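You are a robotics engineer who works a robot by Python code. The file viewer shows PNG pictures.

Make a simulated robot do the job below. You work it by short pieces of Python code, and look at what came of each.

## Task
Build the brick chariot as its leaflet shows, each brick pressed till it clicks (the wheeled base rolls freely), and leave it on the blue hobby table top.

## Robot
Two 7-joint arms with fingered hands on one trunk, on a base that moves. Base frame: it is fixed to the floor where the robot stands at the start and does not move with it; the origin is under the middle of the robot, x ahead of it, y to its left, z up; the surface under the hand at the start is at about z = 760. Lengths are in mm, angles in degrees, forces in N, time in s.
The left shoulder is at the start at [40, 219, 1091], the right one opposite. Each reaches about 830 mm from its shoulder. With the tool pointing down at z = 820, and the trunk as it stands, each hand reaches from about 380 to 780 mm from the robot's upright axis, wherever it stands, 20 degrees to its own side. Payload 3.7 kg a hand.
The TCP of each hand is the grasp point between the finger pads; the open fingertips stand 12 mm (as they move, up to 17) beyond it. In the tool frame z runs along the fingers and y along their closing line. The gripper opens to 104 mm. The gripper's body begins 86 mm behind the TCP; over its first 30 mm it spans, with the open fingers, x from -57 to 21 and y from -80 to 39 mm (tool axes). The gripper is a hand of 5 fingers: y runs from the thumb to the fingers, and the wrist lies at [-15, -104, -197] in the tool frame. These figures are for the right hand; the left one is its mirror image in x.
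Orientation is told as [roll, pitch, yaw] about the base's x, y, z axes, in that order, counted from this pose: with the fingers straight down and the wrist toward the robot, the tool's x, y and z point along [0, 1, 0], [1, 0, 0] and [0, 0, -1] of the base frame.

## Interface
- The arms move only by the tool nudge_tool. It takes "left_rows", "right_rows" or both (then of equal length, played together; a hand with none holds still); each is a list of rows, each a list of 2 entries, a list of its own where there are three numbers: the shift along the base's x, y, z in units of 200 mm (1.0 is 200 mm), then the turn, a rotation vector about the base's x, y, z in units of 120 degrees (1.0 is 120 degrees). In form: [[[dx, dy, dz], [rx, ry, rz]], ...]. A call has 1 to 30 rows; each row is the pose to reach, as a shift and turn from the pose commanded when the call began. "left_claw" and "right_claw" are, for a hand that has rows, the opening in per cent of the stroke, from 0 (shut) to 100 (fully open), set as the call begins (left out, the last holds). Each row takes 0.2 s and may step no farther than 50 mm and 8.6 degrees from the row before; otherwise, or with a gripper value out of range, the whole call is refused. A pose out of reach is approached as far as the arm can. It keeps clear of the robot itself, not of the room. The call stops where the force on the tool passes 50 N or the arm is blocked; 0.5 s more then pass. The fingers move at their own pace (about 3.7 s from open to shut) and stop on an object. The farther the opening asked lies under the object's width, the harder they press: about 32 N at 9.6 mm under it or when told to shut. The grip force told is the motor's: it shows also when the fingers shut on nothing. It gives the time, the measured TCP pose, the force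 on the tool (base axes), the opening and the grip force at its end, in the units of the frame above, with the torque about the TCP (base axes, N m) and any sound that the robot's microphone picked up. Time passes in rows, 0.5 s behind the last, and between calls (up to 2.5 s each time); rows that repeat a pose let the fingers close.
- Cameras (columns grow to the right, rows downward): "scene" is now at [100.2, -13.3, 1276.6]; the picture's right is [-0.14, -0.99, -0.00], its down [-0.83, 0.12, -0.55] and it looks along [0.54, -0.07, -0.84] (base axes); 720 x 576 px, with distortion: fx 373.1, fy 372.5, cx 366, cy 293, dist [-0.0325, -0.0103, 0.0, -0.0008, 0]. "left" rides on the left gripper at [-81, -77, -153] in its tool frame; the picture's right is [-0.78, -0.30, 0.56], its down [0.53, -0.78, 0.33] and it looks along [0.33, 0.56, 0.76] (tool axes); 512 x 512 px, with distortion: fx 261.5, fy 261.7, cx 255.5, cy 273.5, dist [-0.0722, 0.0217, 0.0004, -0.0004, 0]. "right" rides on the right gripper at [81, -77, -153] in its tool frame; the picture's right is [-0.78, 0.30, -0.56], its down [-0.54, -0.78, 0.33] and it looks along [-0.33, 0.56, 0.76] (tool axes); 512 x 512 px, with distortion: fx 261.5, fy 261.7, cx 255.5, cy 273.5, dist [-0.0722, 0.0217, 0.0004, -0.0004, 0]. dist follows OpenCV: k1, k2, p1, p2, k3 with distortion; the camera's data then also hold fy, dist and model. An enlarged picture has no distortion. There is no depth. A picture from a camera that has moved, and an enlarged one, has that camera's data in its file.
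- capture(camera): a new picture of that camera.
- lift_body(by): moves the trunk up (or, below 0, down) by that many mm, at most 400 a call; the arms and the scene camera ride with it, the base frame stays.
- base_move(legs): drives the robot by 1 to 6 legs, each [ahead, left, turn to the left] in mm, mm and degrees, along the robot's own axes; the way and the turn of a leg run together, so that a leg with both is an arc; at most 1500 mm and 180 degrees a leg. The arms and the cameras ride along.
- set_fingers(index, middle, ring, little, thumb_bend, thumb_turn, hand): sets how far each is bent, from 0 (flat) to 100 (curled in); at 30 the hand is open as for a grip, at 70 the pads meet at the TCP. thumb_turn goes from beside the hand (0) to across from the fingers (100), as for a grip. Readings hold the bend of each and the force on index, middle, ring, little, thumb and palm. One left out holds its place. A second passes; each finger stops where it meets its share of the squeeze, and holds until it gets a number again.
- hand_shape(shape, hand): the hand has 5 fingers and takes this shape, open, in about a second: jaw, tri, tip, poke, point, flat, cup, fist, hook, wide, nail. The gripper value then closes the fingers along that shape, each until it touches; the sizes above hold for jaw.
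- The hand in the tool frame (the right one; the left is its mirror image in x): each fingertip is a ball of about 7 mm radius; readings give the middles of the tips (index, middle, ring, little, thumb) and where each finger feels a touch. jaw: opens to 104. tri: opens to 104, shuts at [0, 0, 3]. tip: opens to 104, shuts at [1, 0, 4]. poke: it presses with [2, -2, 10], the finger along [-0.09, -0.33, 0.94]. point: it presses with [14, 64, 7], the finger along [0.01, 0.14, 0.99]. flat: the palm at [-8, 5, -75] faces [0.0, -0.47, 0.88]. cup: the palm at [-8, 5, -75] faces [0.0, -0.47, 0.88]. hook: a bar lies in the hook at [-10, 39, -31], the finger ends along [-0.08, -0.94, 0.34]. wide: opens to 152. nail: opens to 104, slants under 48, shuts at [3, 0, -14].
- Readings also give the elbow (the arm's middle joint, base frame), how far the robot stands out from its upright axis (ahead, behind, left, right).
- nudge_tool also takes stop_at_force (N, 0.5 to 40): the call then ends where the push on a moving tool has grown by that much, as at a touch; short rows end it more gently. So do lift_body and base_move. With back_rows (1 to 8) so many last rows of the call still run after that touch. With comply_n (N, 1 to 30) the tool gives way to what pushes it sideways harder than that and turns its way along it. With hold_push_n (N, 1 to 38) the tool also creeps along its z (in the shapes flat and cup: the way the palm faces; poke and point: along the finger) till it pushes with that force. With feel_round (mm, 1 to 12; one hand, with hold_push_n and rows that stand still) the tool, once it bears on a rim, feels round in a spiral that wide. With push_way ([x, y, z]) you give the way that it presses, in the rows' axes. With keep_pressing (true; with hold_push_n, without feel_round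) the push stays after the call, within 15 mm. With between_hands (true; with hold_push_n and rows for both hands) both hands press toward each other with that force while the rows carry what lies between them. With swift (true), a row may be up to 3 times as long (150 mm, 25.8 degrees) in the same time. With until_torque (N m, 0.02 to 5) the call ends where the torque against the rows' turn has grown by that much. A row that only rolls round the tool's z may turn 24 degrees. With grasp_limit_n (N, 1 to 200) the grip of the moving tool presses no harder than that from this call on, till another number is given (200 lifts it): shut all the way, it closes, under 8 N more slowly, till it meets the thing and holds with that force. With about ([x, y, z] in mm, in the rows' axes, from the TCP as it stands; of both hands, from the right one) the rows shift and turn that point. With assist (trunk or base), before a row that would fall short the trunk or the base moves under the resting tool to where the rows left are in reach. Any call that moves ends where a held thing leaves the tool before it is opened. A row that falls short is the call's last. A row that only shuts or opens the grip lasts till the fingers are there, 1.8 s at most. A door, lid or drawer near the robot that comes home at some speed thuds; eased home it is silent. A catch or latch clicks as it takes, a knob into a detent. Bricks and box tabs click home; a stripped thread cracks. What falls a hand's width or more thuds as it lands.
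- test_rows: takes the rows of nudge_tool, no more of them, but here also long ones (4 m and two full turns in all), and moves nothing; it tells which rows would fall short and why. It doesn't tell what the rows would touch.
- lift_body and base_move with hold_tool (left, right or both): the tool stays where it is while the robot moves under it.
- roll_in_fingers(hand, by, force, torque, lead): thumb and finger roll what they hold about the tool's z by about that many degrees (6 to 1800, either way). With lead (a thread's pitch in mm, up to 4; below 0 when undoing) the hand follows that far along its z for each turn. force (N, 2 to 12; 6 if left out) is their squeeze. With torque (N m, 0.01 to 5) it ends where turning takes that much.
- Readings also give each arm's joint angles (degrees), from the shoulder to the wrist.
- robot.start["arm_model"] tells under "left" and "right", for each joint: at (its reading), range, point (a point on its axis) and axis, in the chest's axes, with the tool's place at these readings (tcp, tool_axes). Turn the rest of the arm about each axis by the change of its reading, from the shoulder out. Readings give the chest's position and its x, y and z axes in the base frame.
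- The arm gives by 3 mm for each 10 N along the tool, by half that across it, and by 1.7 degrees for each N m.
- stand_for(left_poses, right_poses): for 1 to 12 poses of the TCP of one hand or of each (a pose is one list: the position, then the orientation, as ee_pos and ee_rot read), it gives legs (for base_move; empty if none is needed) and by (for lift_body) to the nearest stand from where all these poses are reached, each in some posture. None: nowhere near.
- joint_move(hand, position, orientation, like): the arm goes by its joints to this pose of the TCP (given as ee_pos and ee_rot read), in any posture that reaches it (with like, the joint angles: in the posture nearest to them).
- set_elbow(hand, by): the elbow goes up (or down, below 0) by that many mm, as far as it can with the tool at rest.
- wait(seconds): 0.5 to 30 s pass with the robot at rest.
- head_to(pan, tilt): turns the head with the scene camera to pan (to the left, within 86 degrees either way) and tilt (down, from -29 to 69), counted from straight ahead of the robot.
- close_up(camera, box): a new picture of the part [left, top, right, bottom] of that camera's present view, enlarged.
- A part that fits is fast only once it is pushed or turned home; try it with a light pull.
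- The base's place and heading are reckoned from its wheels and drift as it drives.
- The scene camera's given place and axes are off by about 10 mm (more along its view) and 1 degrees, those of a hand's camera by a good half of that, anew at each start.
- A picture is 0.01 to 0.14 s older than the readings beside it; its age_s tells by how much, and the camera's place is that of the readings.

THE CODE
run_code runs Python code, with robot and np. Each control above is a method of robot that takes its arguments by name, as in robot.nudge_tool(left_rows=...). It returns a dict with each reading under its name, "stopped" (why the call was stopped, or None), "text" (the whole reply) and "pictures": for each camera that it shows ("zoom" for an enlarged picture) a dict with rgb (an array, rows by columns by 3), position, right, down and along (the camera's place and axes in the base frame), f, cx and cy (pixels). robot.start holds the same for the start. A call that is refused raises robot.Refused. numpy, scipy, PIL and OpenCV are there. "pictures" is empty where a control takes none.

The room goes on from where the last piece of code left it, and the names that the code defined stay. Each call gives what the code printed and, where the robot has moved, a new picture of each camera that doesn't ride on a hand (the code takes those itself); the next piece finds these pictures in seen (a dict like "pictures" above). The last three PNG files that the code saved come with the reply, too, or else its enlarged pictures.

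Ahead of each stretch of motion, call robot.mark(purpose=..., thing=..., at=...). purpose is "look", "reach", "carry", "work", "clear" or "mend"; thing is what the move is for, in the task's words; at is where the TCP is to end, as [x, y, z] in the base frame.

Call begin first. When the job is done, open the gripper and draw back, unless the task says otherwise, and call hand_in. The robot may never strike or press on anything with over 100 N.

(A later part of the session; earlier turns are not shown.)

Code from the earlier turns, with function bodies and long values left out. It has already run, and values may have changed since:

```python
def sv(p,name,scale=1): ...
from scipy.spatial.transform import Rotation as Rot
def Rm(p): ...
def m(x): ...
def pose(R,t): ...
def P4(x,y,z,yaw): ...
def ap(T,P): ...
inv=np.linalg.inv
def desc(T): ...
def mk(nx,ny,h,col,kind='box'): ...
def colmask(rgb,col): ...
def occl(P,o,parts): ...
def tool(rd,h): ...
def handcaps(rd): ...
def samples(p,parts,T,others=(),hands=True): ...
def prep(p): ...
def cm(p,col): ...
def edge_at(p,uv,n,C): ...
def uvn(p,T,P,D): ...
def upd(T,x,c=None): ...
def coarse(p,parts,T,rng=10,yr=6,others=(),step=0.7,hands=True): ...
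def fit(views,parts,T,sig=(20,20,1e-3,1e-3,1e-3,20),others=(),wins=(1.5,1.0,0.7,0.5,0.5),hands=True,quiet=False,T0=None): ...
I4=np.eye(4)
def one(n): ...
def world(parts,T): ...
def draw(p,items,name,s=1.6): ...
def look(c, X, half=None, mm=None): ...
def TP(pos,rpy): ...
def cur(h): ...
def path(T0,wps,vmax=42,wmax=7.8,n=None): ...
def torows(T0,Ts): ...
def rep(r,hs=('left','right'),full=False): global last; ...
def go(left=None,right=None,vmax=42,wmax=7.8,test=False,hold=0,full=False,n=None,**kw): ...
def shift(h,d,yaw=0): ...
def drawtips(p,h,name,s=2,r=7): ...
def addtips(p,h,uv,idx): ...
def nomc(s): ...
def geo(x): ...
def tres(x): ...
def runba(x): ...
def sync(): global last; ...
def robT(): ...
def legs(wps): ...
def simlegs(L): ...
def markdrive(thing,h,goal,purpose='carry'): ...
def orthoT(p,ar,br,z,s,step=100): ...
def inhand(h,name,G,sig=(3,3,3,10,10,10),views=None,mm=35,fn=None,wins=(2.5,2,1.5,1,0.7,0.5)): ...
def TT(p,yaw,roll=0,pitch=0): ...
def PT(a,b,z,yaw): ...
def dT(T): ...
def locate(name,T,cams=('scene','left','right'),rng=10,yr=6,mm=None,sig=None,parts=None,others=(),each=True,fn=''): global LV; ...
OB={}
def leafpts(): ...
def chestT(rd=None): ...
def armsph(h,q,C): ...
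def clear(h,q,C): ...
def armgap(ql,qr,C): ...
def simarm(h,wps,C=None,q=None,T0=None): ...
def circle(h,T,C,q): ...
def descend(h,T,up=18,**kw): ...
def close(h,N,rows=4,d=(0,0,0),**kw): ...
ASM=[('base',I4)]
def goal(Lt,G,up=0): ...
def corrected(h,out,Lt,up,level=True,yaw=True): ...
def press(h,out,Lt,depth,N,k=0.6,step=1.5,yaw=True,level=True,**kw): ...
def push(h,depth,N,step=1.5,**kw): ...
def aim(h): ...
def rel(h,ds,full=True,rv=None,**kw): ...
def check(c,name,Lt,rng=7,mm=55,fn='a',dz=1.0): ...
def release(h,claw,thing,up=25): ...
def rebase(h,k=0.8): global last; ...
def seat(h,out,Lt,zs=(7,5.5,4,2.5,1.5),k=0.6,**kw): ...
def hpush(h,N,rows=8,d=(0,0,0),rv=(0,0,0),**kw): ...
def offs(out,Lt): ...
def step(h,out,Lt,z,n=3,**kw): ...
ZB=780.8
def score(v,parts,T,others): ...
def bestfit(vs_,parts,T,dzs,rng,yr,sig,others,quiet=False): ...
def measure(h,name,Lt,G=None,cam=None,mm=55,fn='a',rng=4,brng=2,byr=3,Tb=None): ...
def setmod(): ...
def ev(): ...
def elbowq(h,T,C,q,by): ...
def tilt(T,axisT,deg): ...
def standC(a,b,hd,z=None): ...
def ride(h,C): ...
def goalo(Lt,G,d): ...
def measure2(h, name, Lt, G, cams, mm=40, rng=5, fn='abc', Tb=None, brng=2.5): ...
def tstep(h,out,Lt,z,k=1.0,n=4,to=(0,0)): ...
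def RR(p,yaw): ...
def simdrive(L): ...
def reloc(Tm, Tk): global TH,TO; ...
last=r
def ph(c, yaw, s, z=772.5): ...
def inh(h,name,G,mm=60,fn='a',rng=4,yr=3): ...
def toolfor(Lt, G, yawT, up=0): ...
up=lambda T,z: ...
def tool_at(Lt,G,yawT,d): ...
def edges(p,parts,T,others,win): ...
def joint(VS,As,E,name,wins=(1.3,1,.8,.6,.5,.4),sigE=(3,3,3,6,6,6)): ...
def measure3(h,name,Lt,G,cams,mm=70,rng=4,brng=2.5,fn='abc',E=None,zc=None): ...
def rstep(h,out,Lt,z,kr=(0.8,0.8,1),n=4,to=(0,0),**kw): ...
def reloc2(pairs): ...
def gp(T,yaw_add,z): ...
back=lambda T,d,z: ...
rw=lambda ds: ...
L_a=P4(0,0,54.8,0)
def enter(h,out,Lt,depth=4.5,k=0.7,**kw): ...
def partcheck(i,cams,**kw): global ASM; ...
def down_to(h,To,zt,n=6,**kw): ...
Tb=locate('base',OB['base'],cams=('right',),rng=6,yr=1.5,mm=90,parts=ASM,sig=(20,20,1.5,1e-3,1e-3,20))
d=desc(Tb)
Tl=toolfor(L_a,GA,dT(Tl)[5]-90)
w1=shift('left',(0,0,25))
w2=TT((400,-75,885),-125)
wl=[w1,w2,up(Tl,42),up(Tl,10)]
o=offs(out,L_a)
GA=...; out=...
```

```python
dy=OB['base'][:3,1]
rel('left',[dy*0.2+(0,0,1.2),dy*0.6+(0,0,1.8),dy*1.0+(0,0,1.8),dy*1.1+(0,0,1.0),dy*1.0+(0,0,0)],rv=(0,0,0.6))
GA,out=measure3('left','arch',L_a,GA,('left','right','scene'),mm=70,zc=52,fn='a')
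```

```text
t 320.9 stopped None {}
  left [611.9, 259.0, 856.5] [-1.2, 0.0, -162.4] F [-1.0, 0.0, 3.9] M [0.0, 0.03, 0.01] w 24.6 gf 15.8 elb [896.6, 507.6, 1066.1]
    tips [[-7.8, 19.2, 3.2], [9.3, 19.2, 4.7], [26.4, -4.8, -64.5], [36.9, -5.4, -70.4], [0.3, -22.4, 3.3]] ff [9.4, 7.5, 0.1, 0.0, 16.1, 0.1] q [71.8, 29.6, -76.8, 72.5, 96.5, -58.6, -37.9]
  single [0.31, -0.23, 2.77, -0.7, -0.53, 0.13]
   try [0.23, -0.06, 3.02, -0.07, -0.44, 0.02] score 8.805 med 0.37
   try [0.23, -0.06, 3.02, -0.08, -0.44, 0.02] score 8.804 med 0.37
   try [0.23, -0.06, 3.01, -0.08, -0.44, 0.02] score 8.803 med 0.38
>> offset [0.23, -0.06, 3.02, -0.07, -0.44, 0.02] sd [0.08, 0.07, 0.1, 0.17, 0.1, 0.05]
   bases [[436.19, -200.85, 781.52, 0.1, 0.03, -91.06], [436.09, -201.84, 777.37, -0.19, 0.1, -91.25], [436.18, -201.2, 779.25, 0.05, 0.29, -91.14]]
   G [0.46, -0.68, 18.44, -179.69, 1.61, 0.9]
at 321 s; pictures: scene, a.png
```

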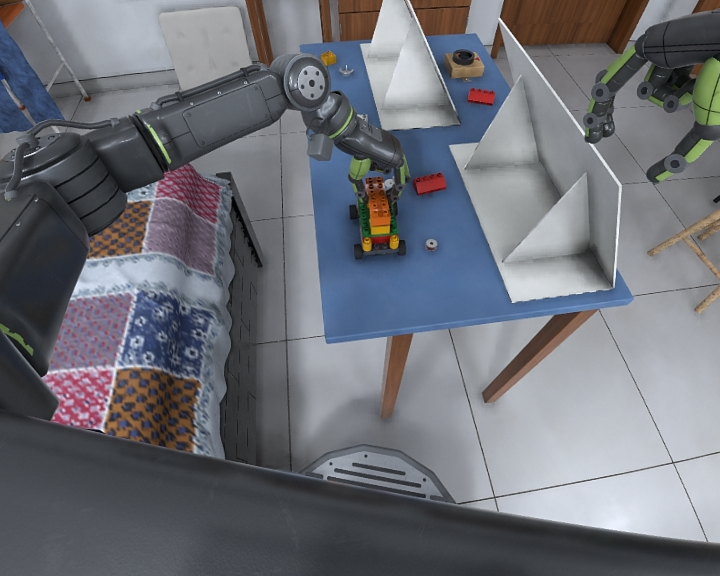

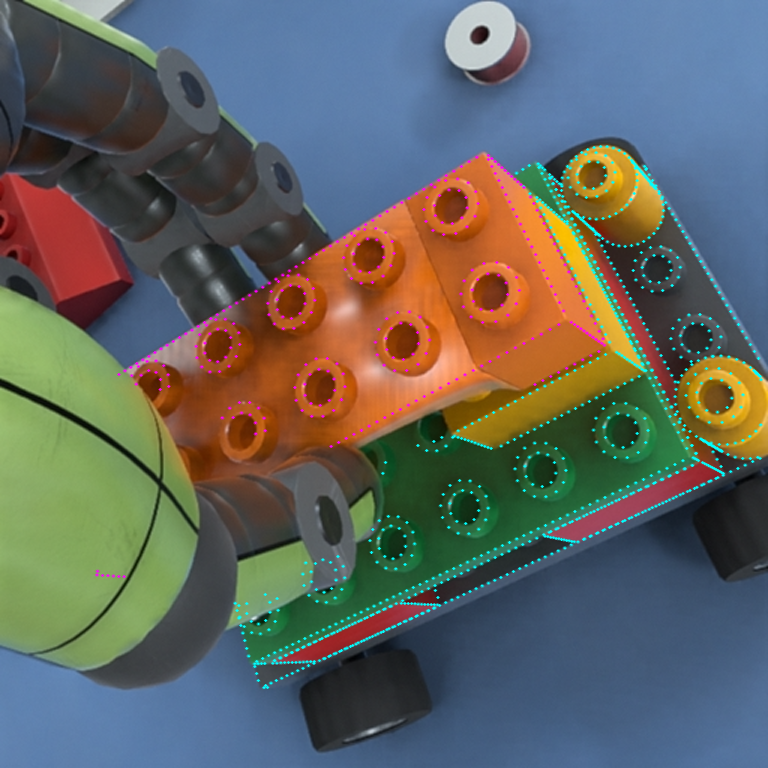

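```python
r=hpush('left',21,rows=8,grasp_limit_n=26)
GA,out=measure3('left','arch',L_a,GA,('left','right','scene'),mm=70,zc=52,fn='abc')
```

```text
t 323.1 stopped None {'left_mean force': [2.86, 0.92, 10.69], 'right_mean force': [0.05, 0.06, 0.05]}
  left [613.6, 256.1, 837.1] [0.3, -0.2, -161.9] F [1.4, 1.3, 17.5] M [-0.44, -0.29, 0.09] w 11.8 gf 25.8 elb [893.8, 507.5, 1056.7]
    tips [[-7.6, 7.6, 2.1], [10.5, -1.9, -3.9], [25.2, -3.9, -65.1], [36.9, -5.4, -70.4], [-3.0, -6.3, -0.9]] ff [20.3, 7.3, 24.9, 0.1, 27.6, 0.1] q [69.7, 29.1, -77.0, 71.7, 94.4, -56.1, -38.8]
  single [-0.01, 1.31, -16.19, 0.56, -1.85, 4.14]
   try [-0.81, 2.13, -15.04, 0.67, -1.16, 4.59] score 7.094 med 0.39
   try [-0.12, 1.37, -16.24, 0.71, -1.81, 4.26] score 7.055 med 0.37
   try [0.05, 0.95, -16.62, 0.23, -1.75, 4.11] score 7.075 med 0.37
>> offset [-0.81, 2.13, -15.04, 0.67, -1.16, 4.59] sd [0.14, 0.27, 0.19, 0.73, 0.25, 0.18]
   bases [[434.42, -200.52, 780.77, 0.19, -0.05, -89.47], [434.61, -201.68, 779.23, -0.05, 0.05, -89.55], [433.99, -202.37, 778.72, 0.04, 0.22, -89.46]]
   G [-2.3, -0.63, 16.71, -178.8, 0.94, -4.83]
at 323 s; pictures: scene, a.png, b.png, c.png
```

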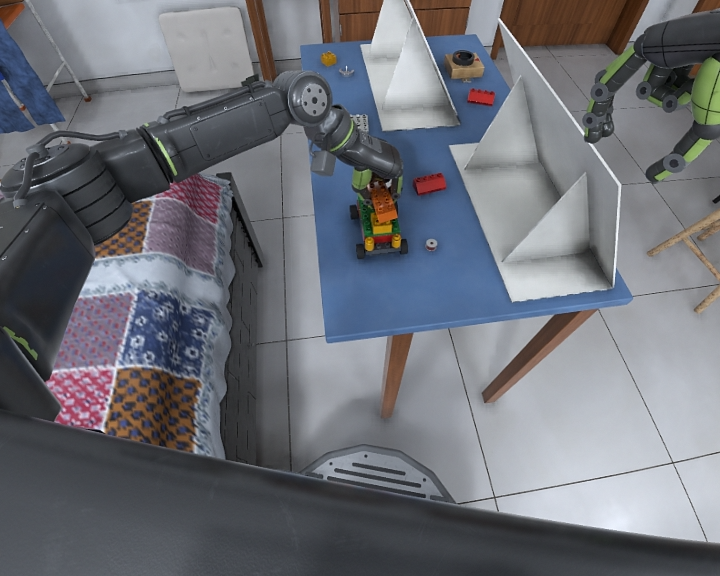

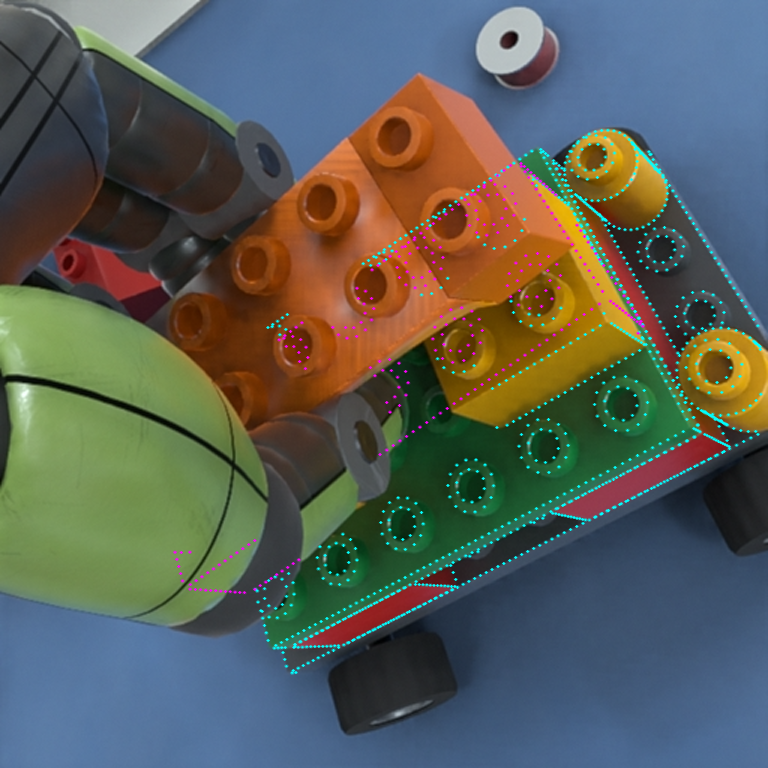

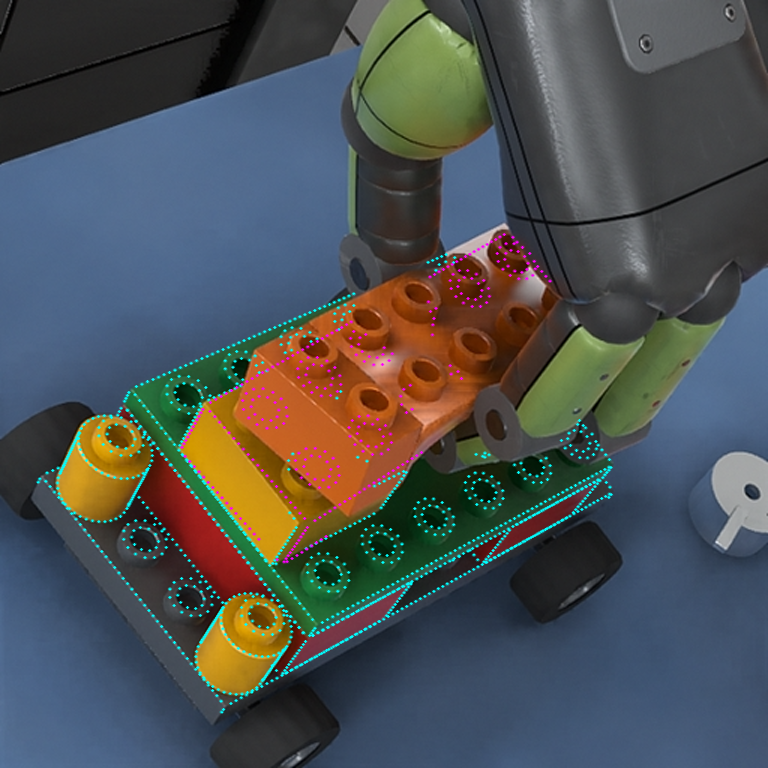

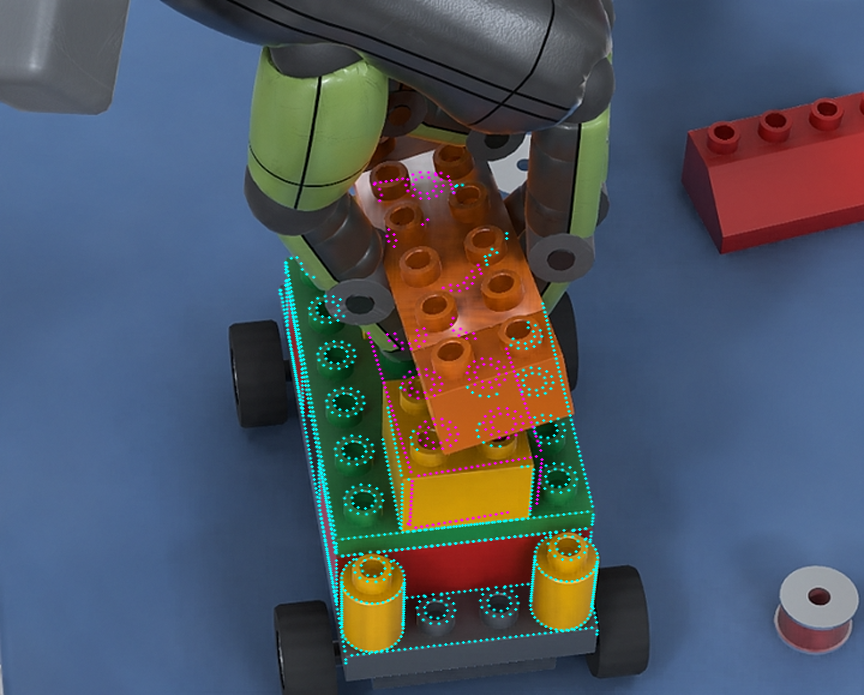

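```python
print(last['left_touch'],last['left_bend'])
VS=[[look(c,ap(OB['base'],[0,0,52]),mm=75)] for c in('left','right','scene')]
As=[bestfit(v,ASM,OB['base'],(-2,0),3,1.5,(10,10,2,.3,.3,10),[('arch',OB['base']@P4(0,-2,62,10))],quiet=True) for v in VS]
print([dT(a) for a in As])
for v,n in zip(VS,'abc'): sv(v[0],n+'.png',1.5)
def reg(v,A_,A0=I4):
    D=A0@inv(A_);q=dict(v);q['position']=ap(D,v['position']);q['right'],q['down'],q['along']=(D[:3,:3]@Rm(v)).T;return q
Q=[reg(v[0],a,OB['base']) for v,a in zip(VS,As)]
cand=[]
for z in (58,61,64,67):
  for yaw in (6,10,14):
    for pit in (0,4,8):
        T=OB['base']@P4(0,-2,z,yaw)@pose(Rot.from_euler('y',pit,degrees=True).as_matrix(),[0,0,0])
        try:
            T=coarse(Q[2],one('arch'),T,6,1.5,step=1.0);T=fit(Q,one('arch'),T,(5,5,5,10,10,10),wins=(3,2,1.5,1,.7),quiet=True)
            cand.append((sum(score(q,one('arch'),T,()) for q in Q),T))
        except Exception as e: pass
cand.sort(key=lambda c:-c[0])
for s,T in cand[:4]: print(round(s,2),desc(inv(OB['base'])@T))
Tarch=cand[0][1]
for q,n in zip(Q,'abc'): draw(q,[(one('arch'),Tarch)],n+'.png',1.5)
print('tool local',desc(inv(OB['base'])@cur('left')),'G',desc(inv(cur('left'))@Tarch))
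print('tips local',ap(inv(OB['base'])@cur('left'),last['left_fingertips']).round(1))
print('touch in arch',[None if t is None else ap(inv(Tarch)@cur('left'),t).round(1).tolist() for t in last['left_touch']])
```

```text
[[-10.5, 20.2, -25.8], [13.8, -1.8, 0.4], [24.9, 10.1, -32.6], None, [-2.8, -12.3, -20.2]] [71.0, 74.0, 100.0, 100.0, 65.0, 100.0]
[[434.46, -200.49, 780.74, 0.27, -0.03, -89.5], [434.84, -201.99, 778.69, -0.1, 0.14, -89.53], [434.04, -202.2, 778.57, 0.07, 0.39, -89.49]]
7.77 [-2.28, -5.22, 64.96, -11.28, 4.18, 4.4]
7.77 [-2.28, -5.22, 64.98, -11.27, 4.14, 4.41]
7.77 [-2.28, -5.23, 64.95, -11.3, 4.21, 4.39]
7.77 [-2.28, -5.22, 64.97, -11.27, 4.15, 4.41]
tool local [1.37, 1.45, 56.46, 179.68, -0.31, -0.25] G [-3.58, 6.74, -8.49, 169.06, -4.47, -4.67]
tips local [[ -6.3  -6.1  54.4]
 [ 11.9   3.3  60.4]
 [ 26.2   5.6 121.7]
 [ 37.9   7.1 127. ]
 [ -1.6   7.8  57.3]]
touch in arch [[-9.3, -15.8, 13.9], [18.7, 8.4, -6.0], [26.1, -10.5, 24.7], None, [1.4, 16.3, 15.2]]
at 323 s; pictures: a.png, b.png, c.png
```

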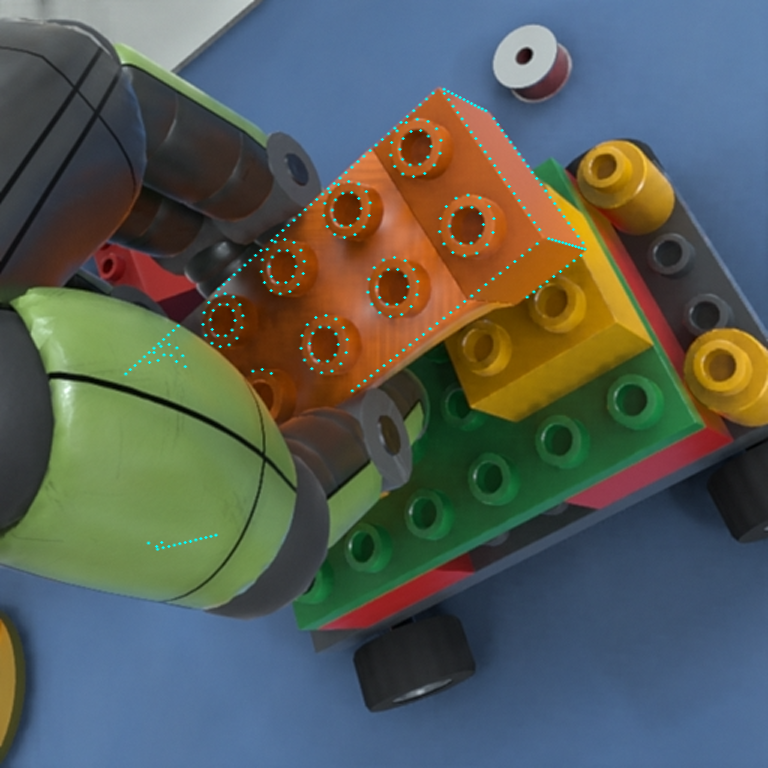

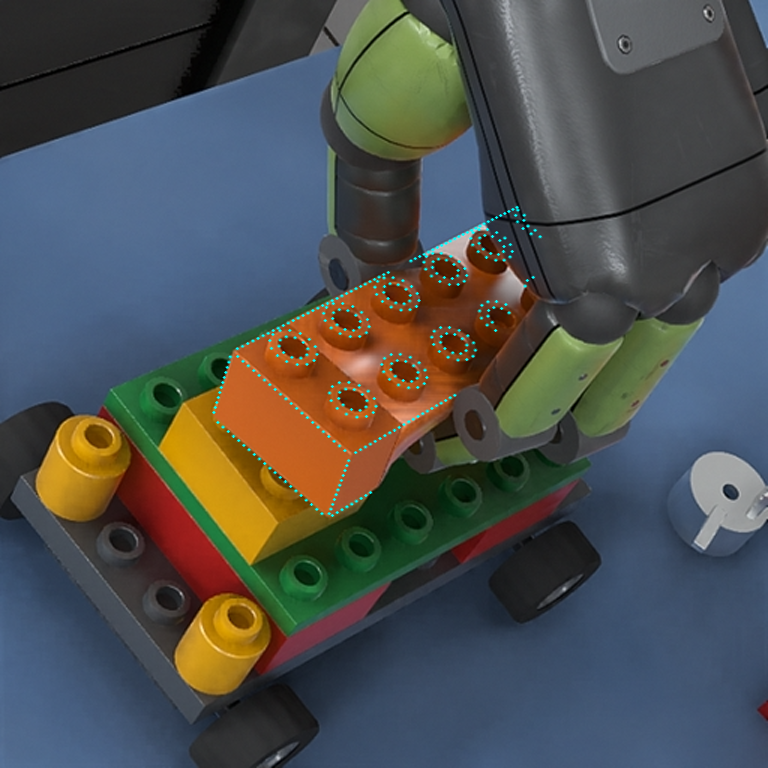

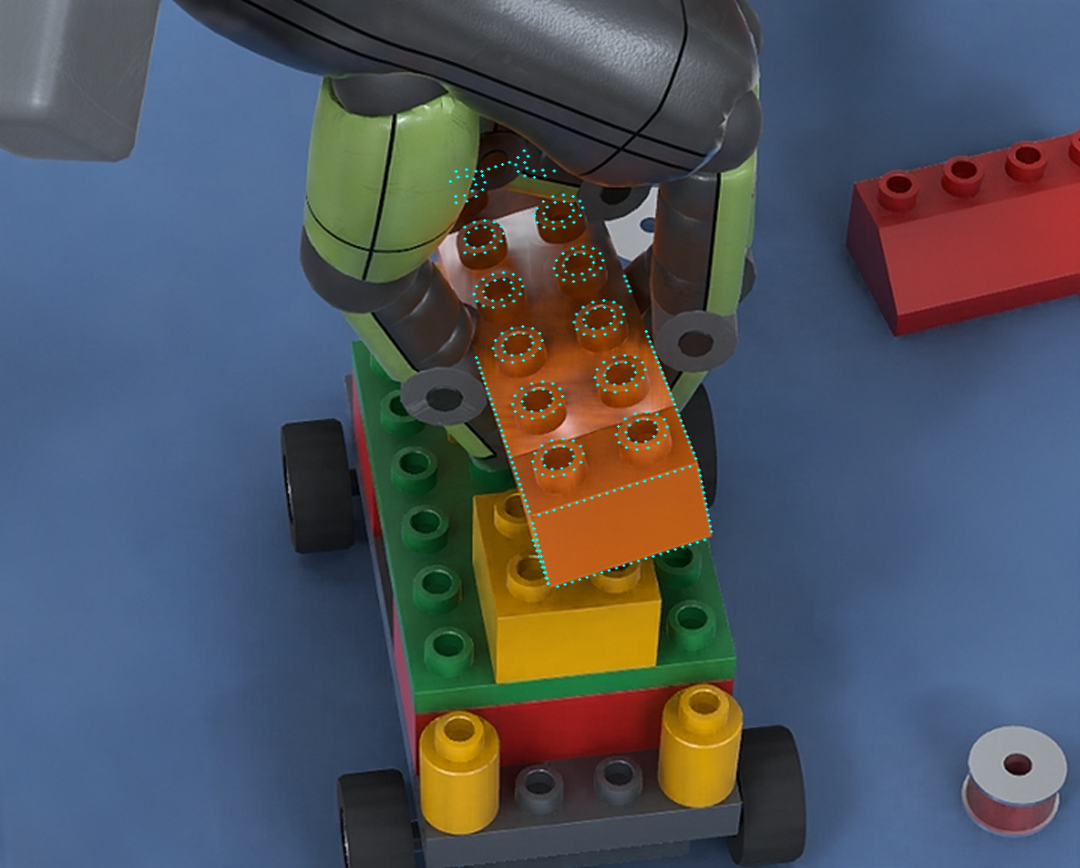

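```python
d=aim('left')
robot.mark(purpose='mend',thing='orange arch',at=(cur('left')[:3,3]+[0,0,21]).round(1).tolist())
rel('left',[(0,0,-d[2]*f) for f in (0.25,0.5,0.72,0.9,1.0)],grasp_limit_n=5)
def archpose(T0,fn='abc',name='arch',zc=52,cams=('left','right','scene'),dzs=(-6,-3,0),rolls=(1,0.5,0)):
    VS=[look(c,ap(OB['base'],[0,0,zc]),mm=75) for c in cams]
    As=[bestfit([v],ASM,OB['base'],(-2,0),4,1.5,(10,10,2,.3,.3,10),[(name,T0)],quiet=True) for v in VS]
    E0=desc(inv(OB['base'])@T0);d=desc(As[0]);OB['base']=P4(d[0],d[1],d[2],d[5]);Q=[reg(v,a,OB['base']) for v,a in zip(VS,As)];cand=[]
    for dz in dzs:
        for k in rolls:
            T=OB['base']@pose(Rot.from_euler('xyz',[E0[3]*k,E0[4]*k,E0[5]],degrees=True).as_matrix(),[E0[0],E0[1],E0[2]+dz])
            try:
                T=coarse(Q[-1],one(name),T,7,4.5,step=1.0);T=fit(Q,one(name),T,(5,5,5,10,10,10),wins=(3,2,1.5,1,.7),quiet=True);cand.append((sum(score(q,one(name),T,()) for q in Q),T))
            except Exception as e: pass
    cand.sort(key=lambda c:-c[0]);T=cand[0][1]
    for s,t in cand[:2]: print(round(s,2),desc(inv(OB['base'])@t))
    for q,n in zip(Q,fn): draw(q,[(one(name),T)],n+'.png',1.5 if q['cam']!='scene' else 1.2)
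    print('base',dT(OB['base']),'tool local',desc(inv(OB['base'])@cur('left')),'G',desc(inv(cur('left'))@T));return T
Tarch=archpose(Tarch);print(last['left_touch'])
```

```text
aim - measured [ -0.3   0.6 -10.4]
t 324.6 stopped None {}
  left [614.2, 258.6, 838.4] [-0.9, 0.2, -162.3] F [0.8, -0.3, 0.9] M [-0.04, -0.03, 0.03] w 8.7 gf 5.3 elb [895.4, 509.4, 1055.6]
    tips [[-9.8, 10.3, 4.3], [9.0, 9.3, 1.8], [26.4, -5.1, -66.4], [37.7, -4.7, -70.0], [-1.3, -10.4, 1.9]] ff [4.6, 0.2, 0.0, 0.1, 4.9, 0.0] q [69.8, 29.2, -76.8, 71.9, 95.1, -57.3, -38.5]
7.84 [-3.31, -2.81, 65.28, -11.36, 4.44, 1.21]
7.84 [-3.31, -2.82, 65.27, -11.37, 4.45, 1.21]
base [435.18, -200.13, 780.28, 0.0, 0.0, -89.39] tool local [0.25, 2.12, 57.35, -179.94, 1.01, -0.49] G [-3.66, 4.96, -7.87, 168.55, -3.43, -1.7]
[[-10.7, 18.2, -24.9], None, None, None, [-0.9, -14.9, -19.1]]
at 325 s; pictures: scene, a.png, b.png, c.png
```

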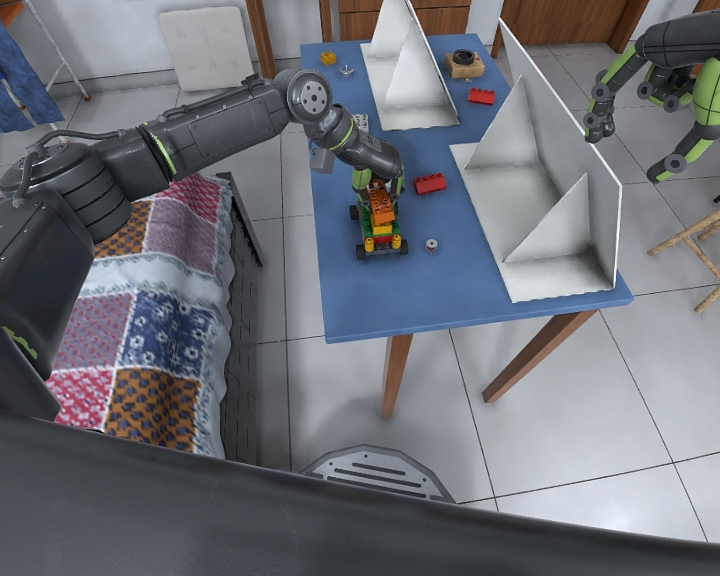

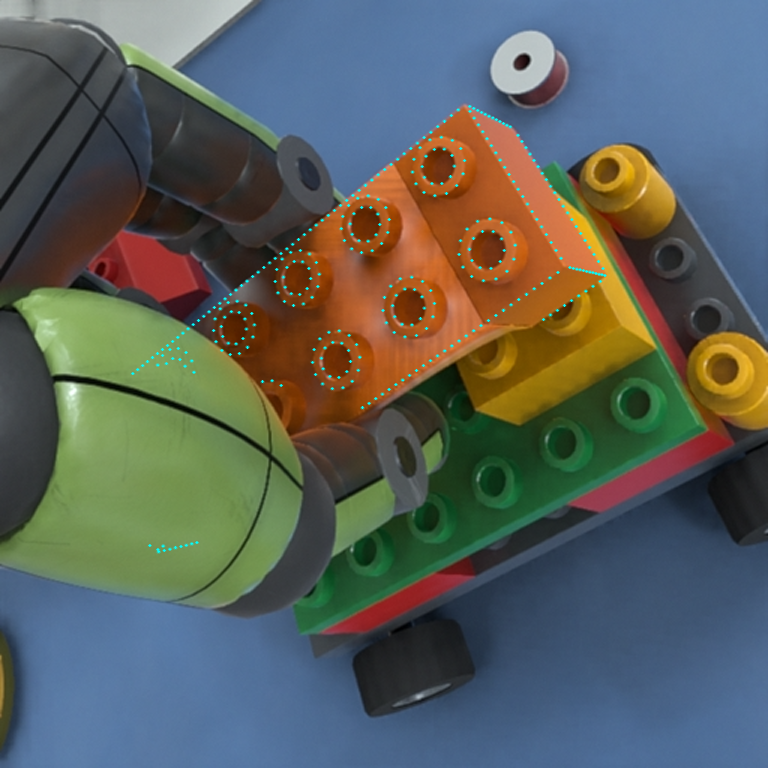

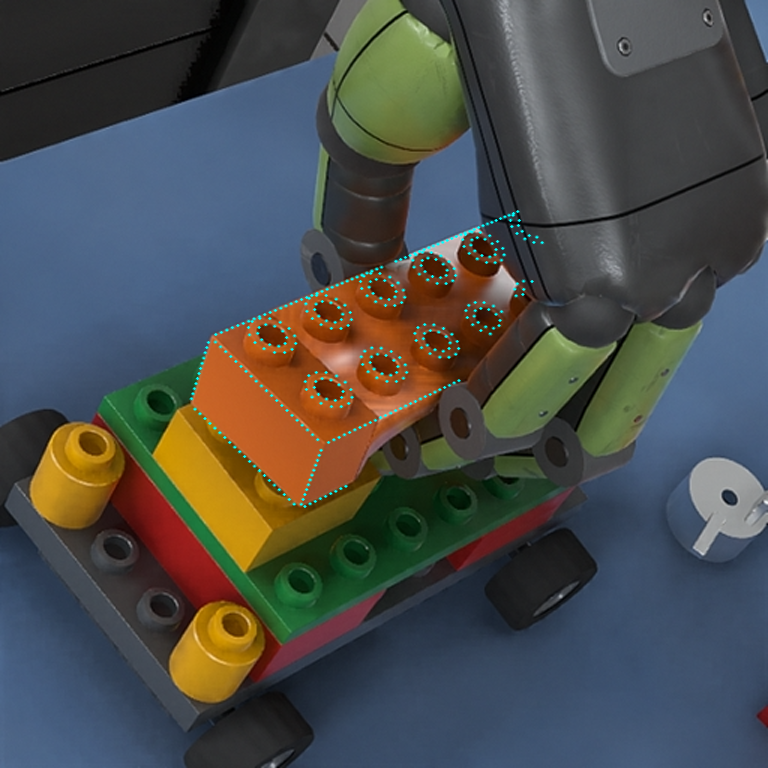

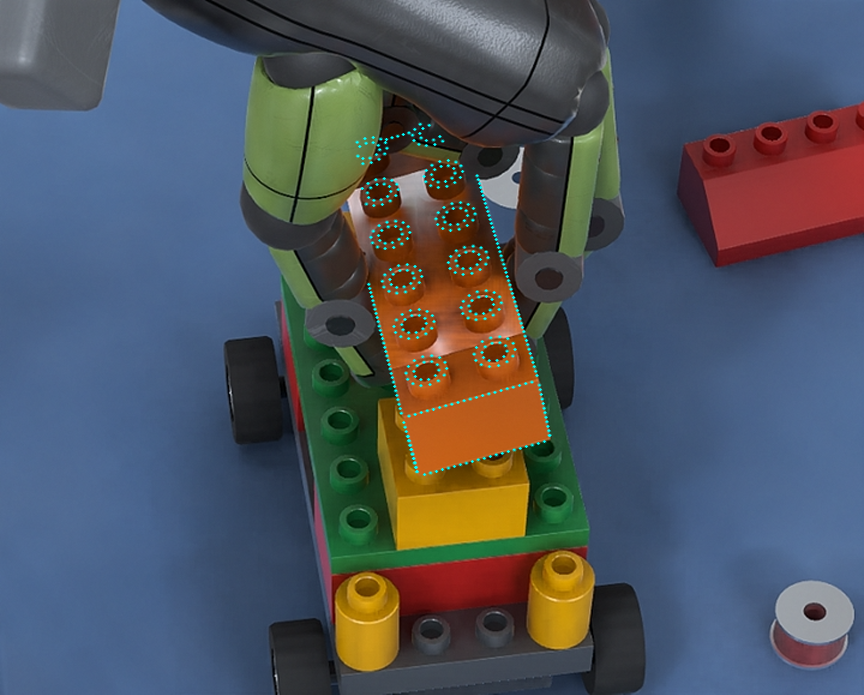

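```python
rel('left',[(0,0,0)]*3,left_claw=44)
Tarch=archpose(Tarch);print(last['left_touch'])
```

```text
t 326.4 stopped None {'left_mean force': [0.03, 0.21, 0.47], 'right_mean force': [-0.18, 0.02, -0.12]}
  left [611.4, 259.4, 838.2] [-1.0, 0.1, -162.3] F [0.1, 0.6, -0.1] M [-0.01, -0.01, 0.01] w 46.7 gf 0.0 elb [893.4, 510.1, 1058.2]
    tips [[-9.2, 29.8, 3.8], [9.0, 28.7, 3.5], [25.3, -6.7, -54.9], [36.9, -8.6, -61.8], [-0.1, -30.7, 3.9]] ff [0.1, 0.1, 0.1, 0.0, 0.1, 0.1] q [69.8, 29.1, -76.7, 71.8, 95.2, -57.3, -38.7]
8.07 [-2.92, -0.01, 58.7, -0.39, -0.13, 0.18]
8.06 [-2.9, -0.01, 58.72, -0.35, -0.19, 0.18]
base [433.59, -199.06, 780.27, 0.0, 0.0, -89.58] tool local [-0.15, 1.33, 57.02, 179.97, 1.04, -0.45] G [-2.79, 1.37, -1.63, 179.63, 1.17, -0.63]
Traceback (most recent call last):
  File "code151", line 2, in <module>
    Tarch=archpose(Tarch);print(last['left_touch'])
                                ~~~~^^^^^^^^^^^^^^
KeyError: 'left_touch'
at 326 s; pictures: scene, a.png, b.png, c.png
```

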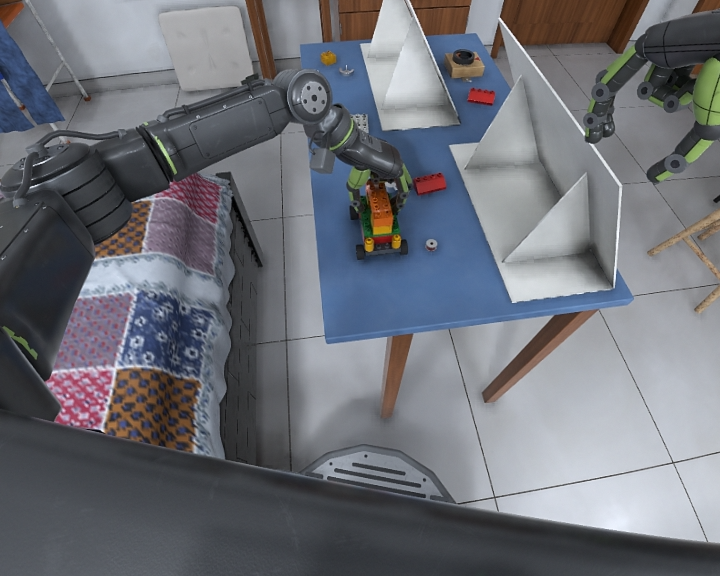

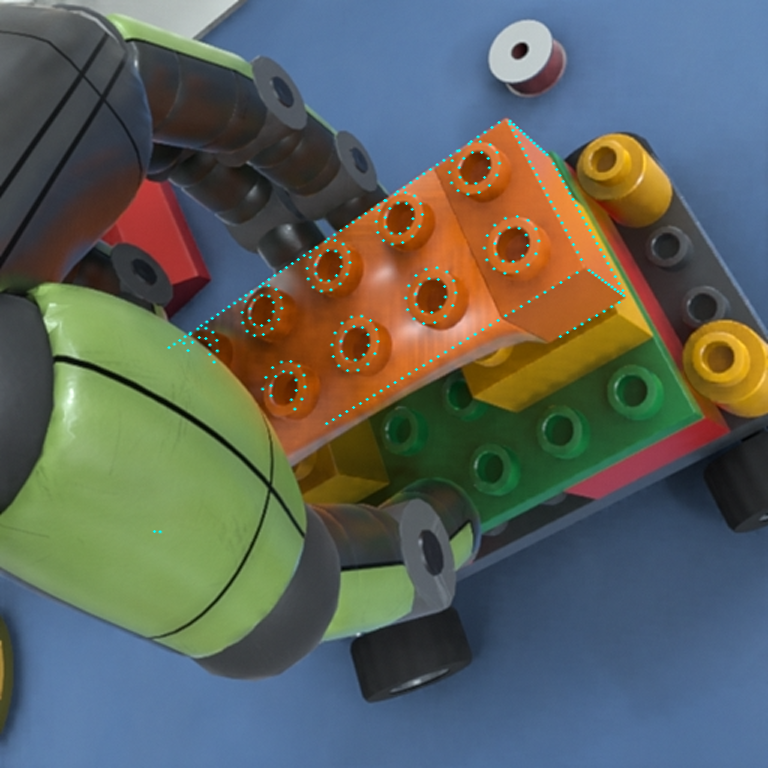

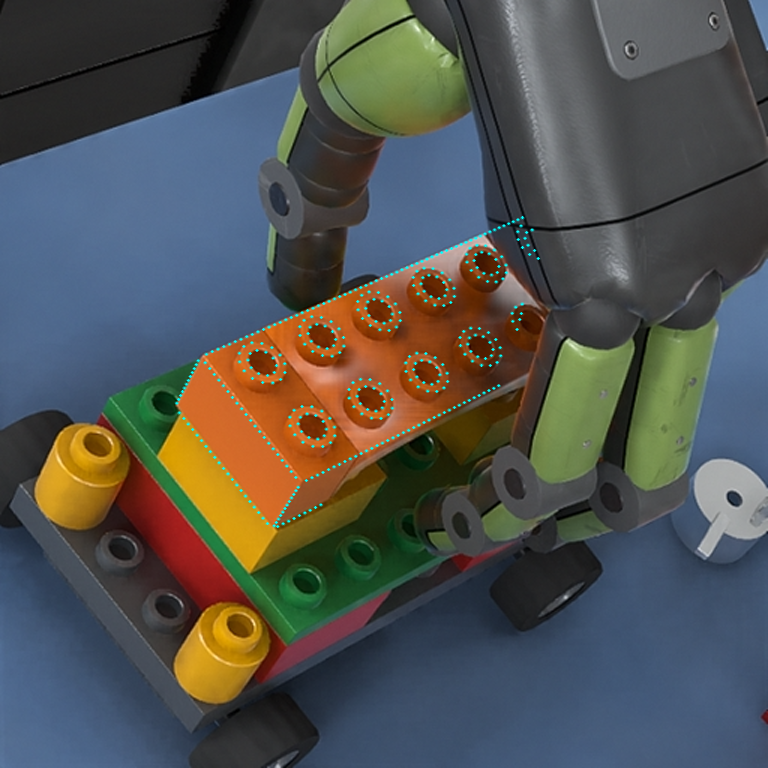

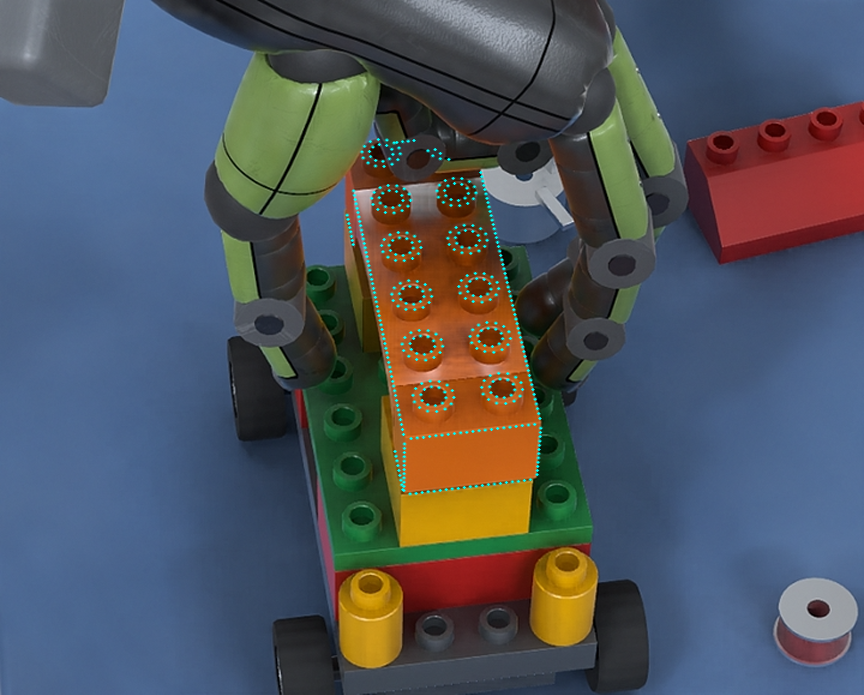

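```python
Rb=OB['base'][:3,:3];d=Rb@[-2.8,-1.9,21.2]
rel('left',[d*f for f in (0.2,0.55,0.85,1,1)],rv=(0,0,1.2),full=False)
close('left',9,rows=3)
GA,out=measure3('left','arch',L_a,GA,('left','right','scene'),mm=70,zc=52,fn='abc',E=P4(-2.9,0,58.7,0))
```

```text
t 327.8 stopped None {}
  left [610.8, 261.8, 859.2] [-1.1, 0.2, -161.2] F [0.5, -0.6, 1.3] M [0.03, 0.0, 0.02] w 46.7 gf 0.0 elb [897.8, 512.4, 1066.1]
t 329.9 stopped None {'left_mean force': [-0.04, -0.32, 0.2], 'right_mean force': [0.07, 0.0, -0.1]}
  left [610.8, 261.9, 859.0] [-1.1, 0.2, -161.2] F [0.4, 0.1, 0.4] M [0.02, 0.0, -0.02] w 27.4 gf 9.2 elb [897.8, 512.4, 1066.1]
    tips [[-8.5, 19.9, 4.1], [7.8, 19.3, 3.4], [24.8, -7.4, -62.1], [35.4, -7.3, -67.9], [0.6, -23.3, 2.3]] ff [4.9, 3.5, 0.1, 0.0, 8.2, 0.0] q [71.5, 29.9, -76.3, 74.5, 94.4, -58.5, -34.7]
  single [-2.87, 1.0, 3.8, -0.43, -0.35, -1.51]
   try [-2.9, 1.14, 4.05, 0.21, -0.31, -1.62] score 8.724 med 0.35
   try [-2.9, 1.14, 4.05, 0.2, -0.31, -1.62] score 8.724 med 0.35
   try [-2.9, 1.14, 4.04, 0.2, -0.31, -1.62] score 8.724 med 0.35
>> offset [-2.9, 1.14, 4.05, 0.2, -0.31, -1.62] sd [0.08, 0.07, 0.11, 0.17, 0.1, 0.05]
   bases [[434.14, -200.34, 780.04, 0.1, -0.07, -89.4], [434.0, -200.56, 778.14, -0.1, 0.1, -89.63], [434.1, -201.5, 779.26, 0.04, 0.07, -89.48]]
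   G [0.78, -1.35, 19.42, -179.67, 1.5, 2.05]
at 330 s; pictures: scene, a.png, b.png, c.png
```

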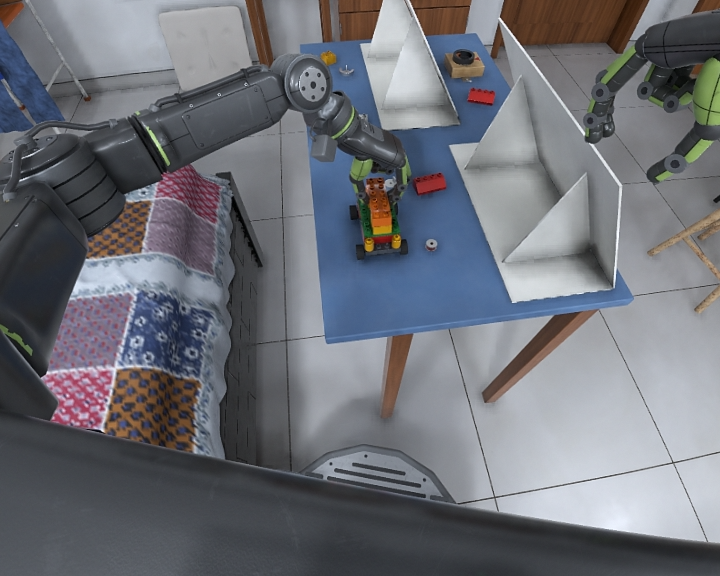

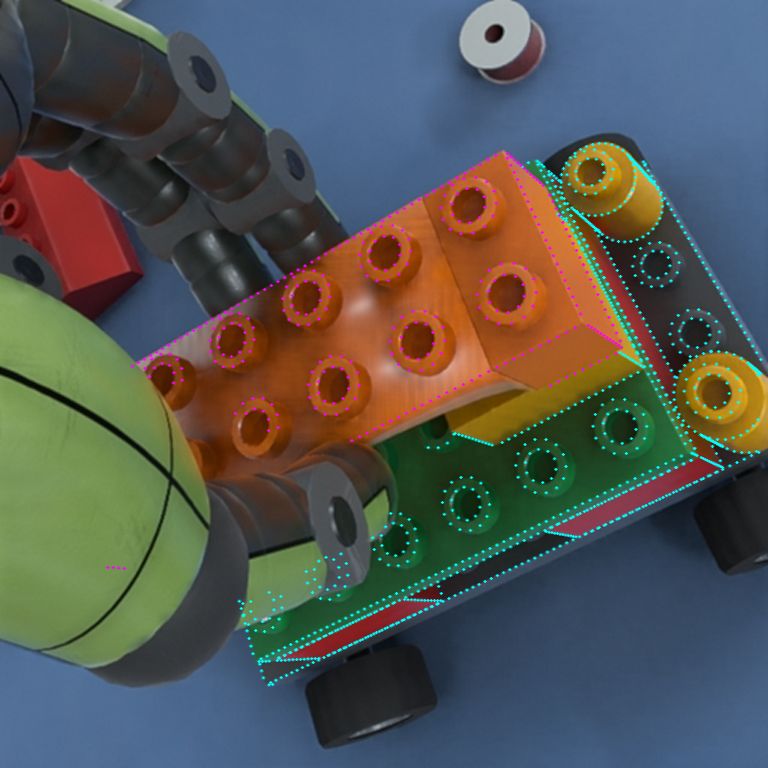

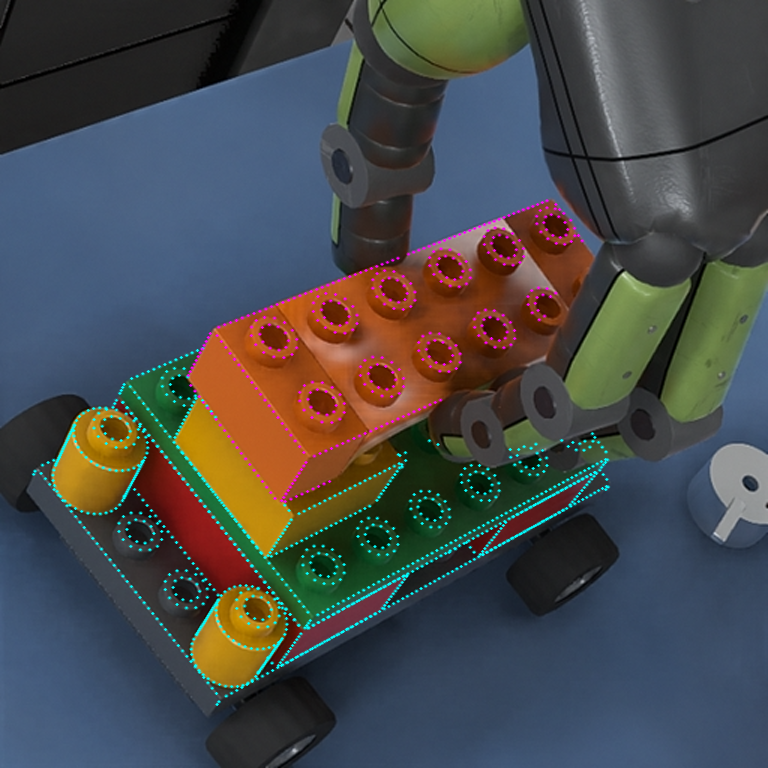

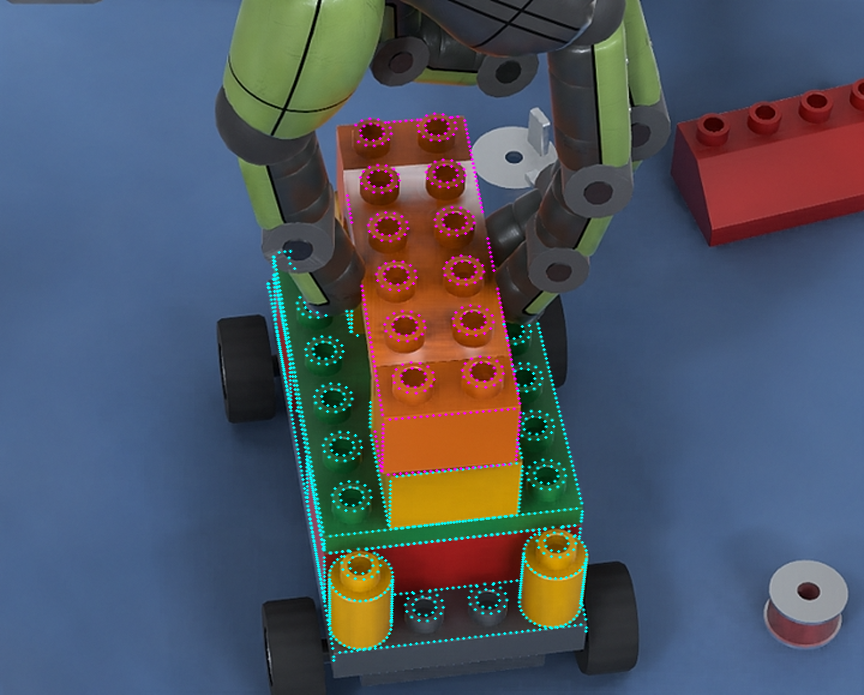

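```python
def hop(h,out,Lt,z,lift=1.5,to=(0,0),kr=(0,0,0.9),k=0.92):
    o=offs(out,Lt);Rb=OB['base'][:3,:3];rv=Rb@(-o[3:]*np.array(kr));r_=out[0][1][:3,3]-cur(h)[:3,3]
    d=Rb@[k*(to[0]-o[0]),k*(to[1]-o[1]),0]-np.cross(np.radians(rv),r_);dz=z-o[2]
    S=[(0,lift*.7),(.15,lift),(.5,lift),(.85,lift),(1,(lift+dz)/2),(1,dz)]
    r=rep(robot.nudge_tool(**{h+'_rows':[[((d*s+[0,0,u])/200).tolist(),(rv*s/120).tolist()] for s,u in S]}),[h]);sync();return r
hop('left',out,L_a,5.0,to=(0.25,0.1))
GA,out=measure3('left','arch',L_a,GA,('left','right','scene'),mm=70,zc=52,fn='a')
```

```text
t 331.3 stopped None {}
  left [610.7, 258.4, 859.8] [-1.4, 0.0, -159.8] F [0.5, 0.0, 0.0] M [0.0, 0.0, 0.0] w 27.4 gf 8.5 elb [897.8, 512.4, 1066.1]
  single [-0.22, 0.52, 4.45, -0.79, -0.9, -0.13]
   try [-0.17, 0.6, 4.56, 0.03, -1.01, -0.26] score 8.762 med 0.36
   try [-0.17, 0.6, 4.56, 0.03, -1.01, -0.26] score 8.762 med 0.36
   try [-0.17, 0.6, 4.56, 0.03, -1.01, -0.26] score 8.762 med 0.36
>> offset [-0.17, 0.6, 4.56, 0.03, -1.01, -0.26] sd [0.09, 0.07, 0.11, 0.17, 0.1, 0.05]
   bases [[435.02, -200.22, 781.28, 0.08, -0.02, -89.39], [433.95, -200.46, 778.06, -0.11, 0.16, -89.63], [434.05, -201.42, 779.2, 0.08, 0.16, -89.47]]
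   G [0.99, -1.31, 19.47, -179.76, 2.37, 2.15]
at 331 s; pictures: scene, a.png
```

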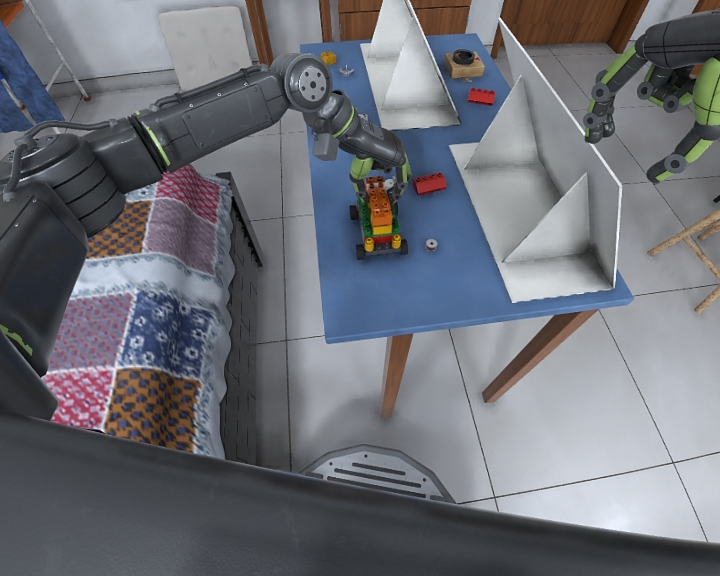

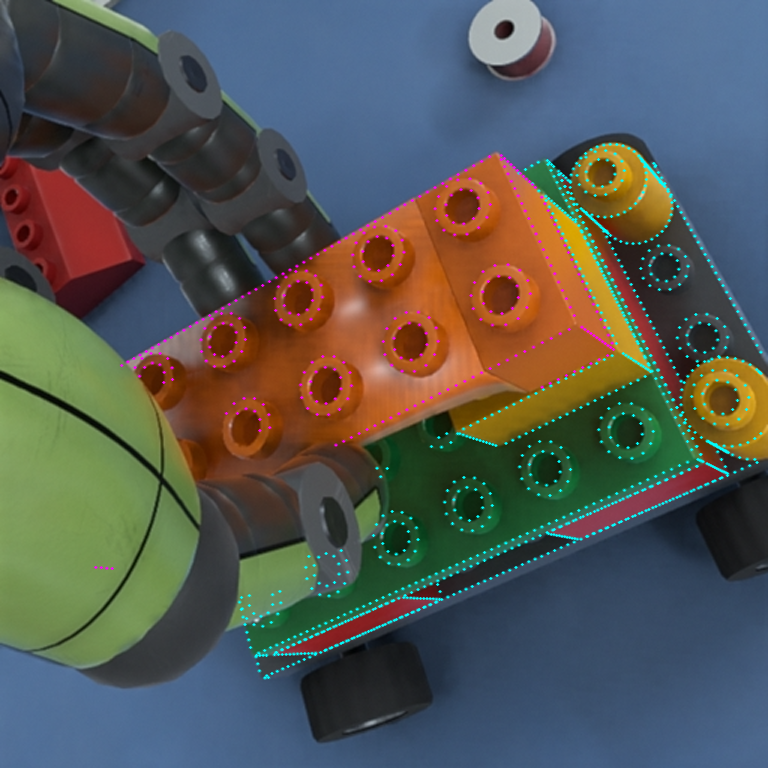

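```python
d=OB['base'][:3,:3]@[0.45,-0.25,0]
rel('left',[d*0.7+(0,0,0.1),d]+[d+(0,0,-z) for z in (0.7,1.6,2.7,3.8)])
GA,out=measure3('left','arch',L_a,GA,('left','right','scene'),mm=70,zc=52,fn='a')
```

```text
t 332.6 stopped None {}
  left [610.8, 256.9, 858.3] [-1.4, -0.1, -159.8] F [-0.1, -0.1, 2.6] M [0.0, 0.02, -0.01] w 27.6 gf 8.5 elb [894.3, 512.2, 1066.7]
    tips [[-8.5, 19.9, 4.1], [9.1, 18.8, 3.2], [25.3, -3.9, -65.4], [37.3, -5.1, -70.9], [-1.2, -22.8, 2.2]] ff [5.1, 3.8, 0.1, 0.1, 9.1, 0.0] q [71.4, 29.7, -76.1, 73.8, 93.9, -58.0, -33.7]
  single [0.23, 0.3, 3.52, -0.95, -1.0, 0.77]
   try [0.17, 0.38, 3.76, -0.43, -0.8, 0.6] score 8.793 med 0.35
   try [0.17, 0.37, 3.75, -0.43, -0.8, 0.6] score 8.793 med 0.35
   try [0.17, 0.37, 3.75, -0.44, -0.8, 0.6] score 8.791 med 0.35
>> offset [0.17, 0.37, 3.75, -0.43, -0.8, 0.6] sd [0.08, 0.07, 0.11, 0.17, 0.1, 0.05]
   bases [[434.47, -201.54, 780.7, 0.18, -0.09, -89.27], [433.97, -200.97, 777.99, -0.07, 0.16, -89.56], [434.07, -201.72, 779.29, 0.05, 0.19, -89.42]]
   G [0.84, -1.35, 18.95, 179.9, 2.08, 1.19]
at 333 s; pictures: scene, a.png
```

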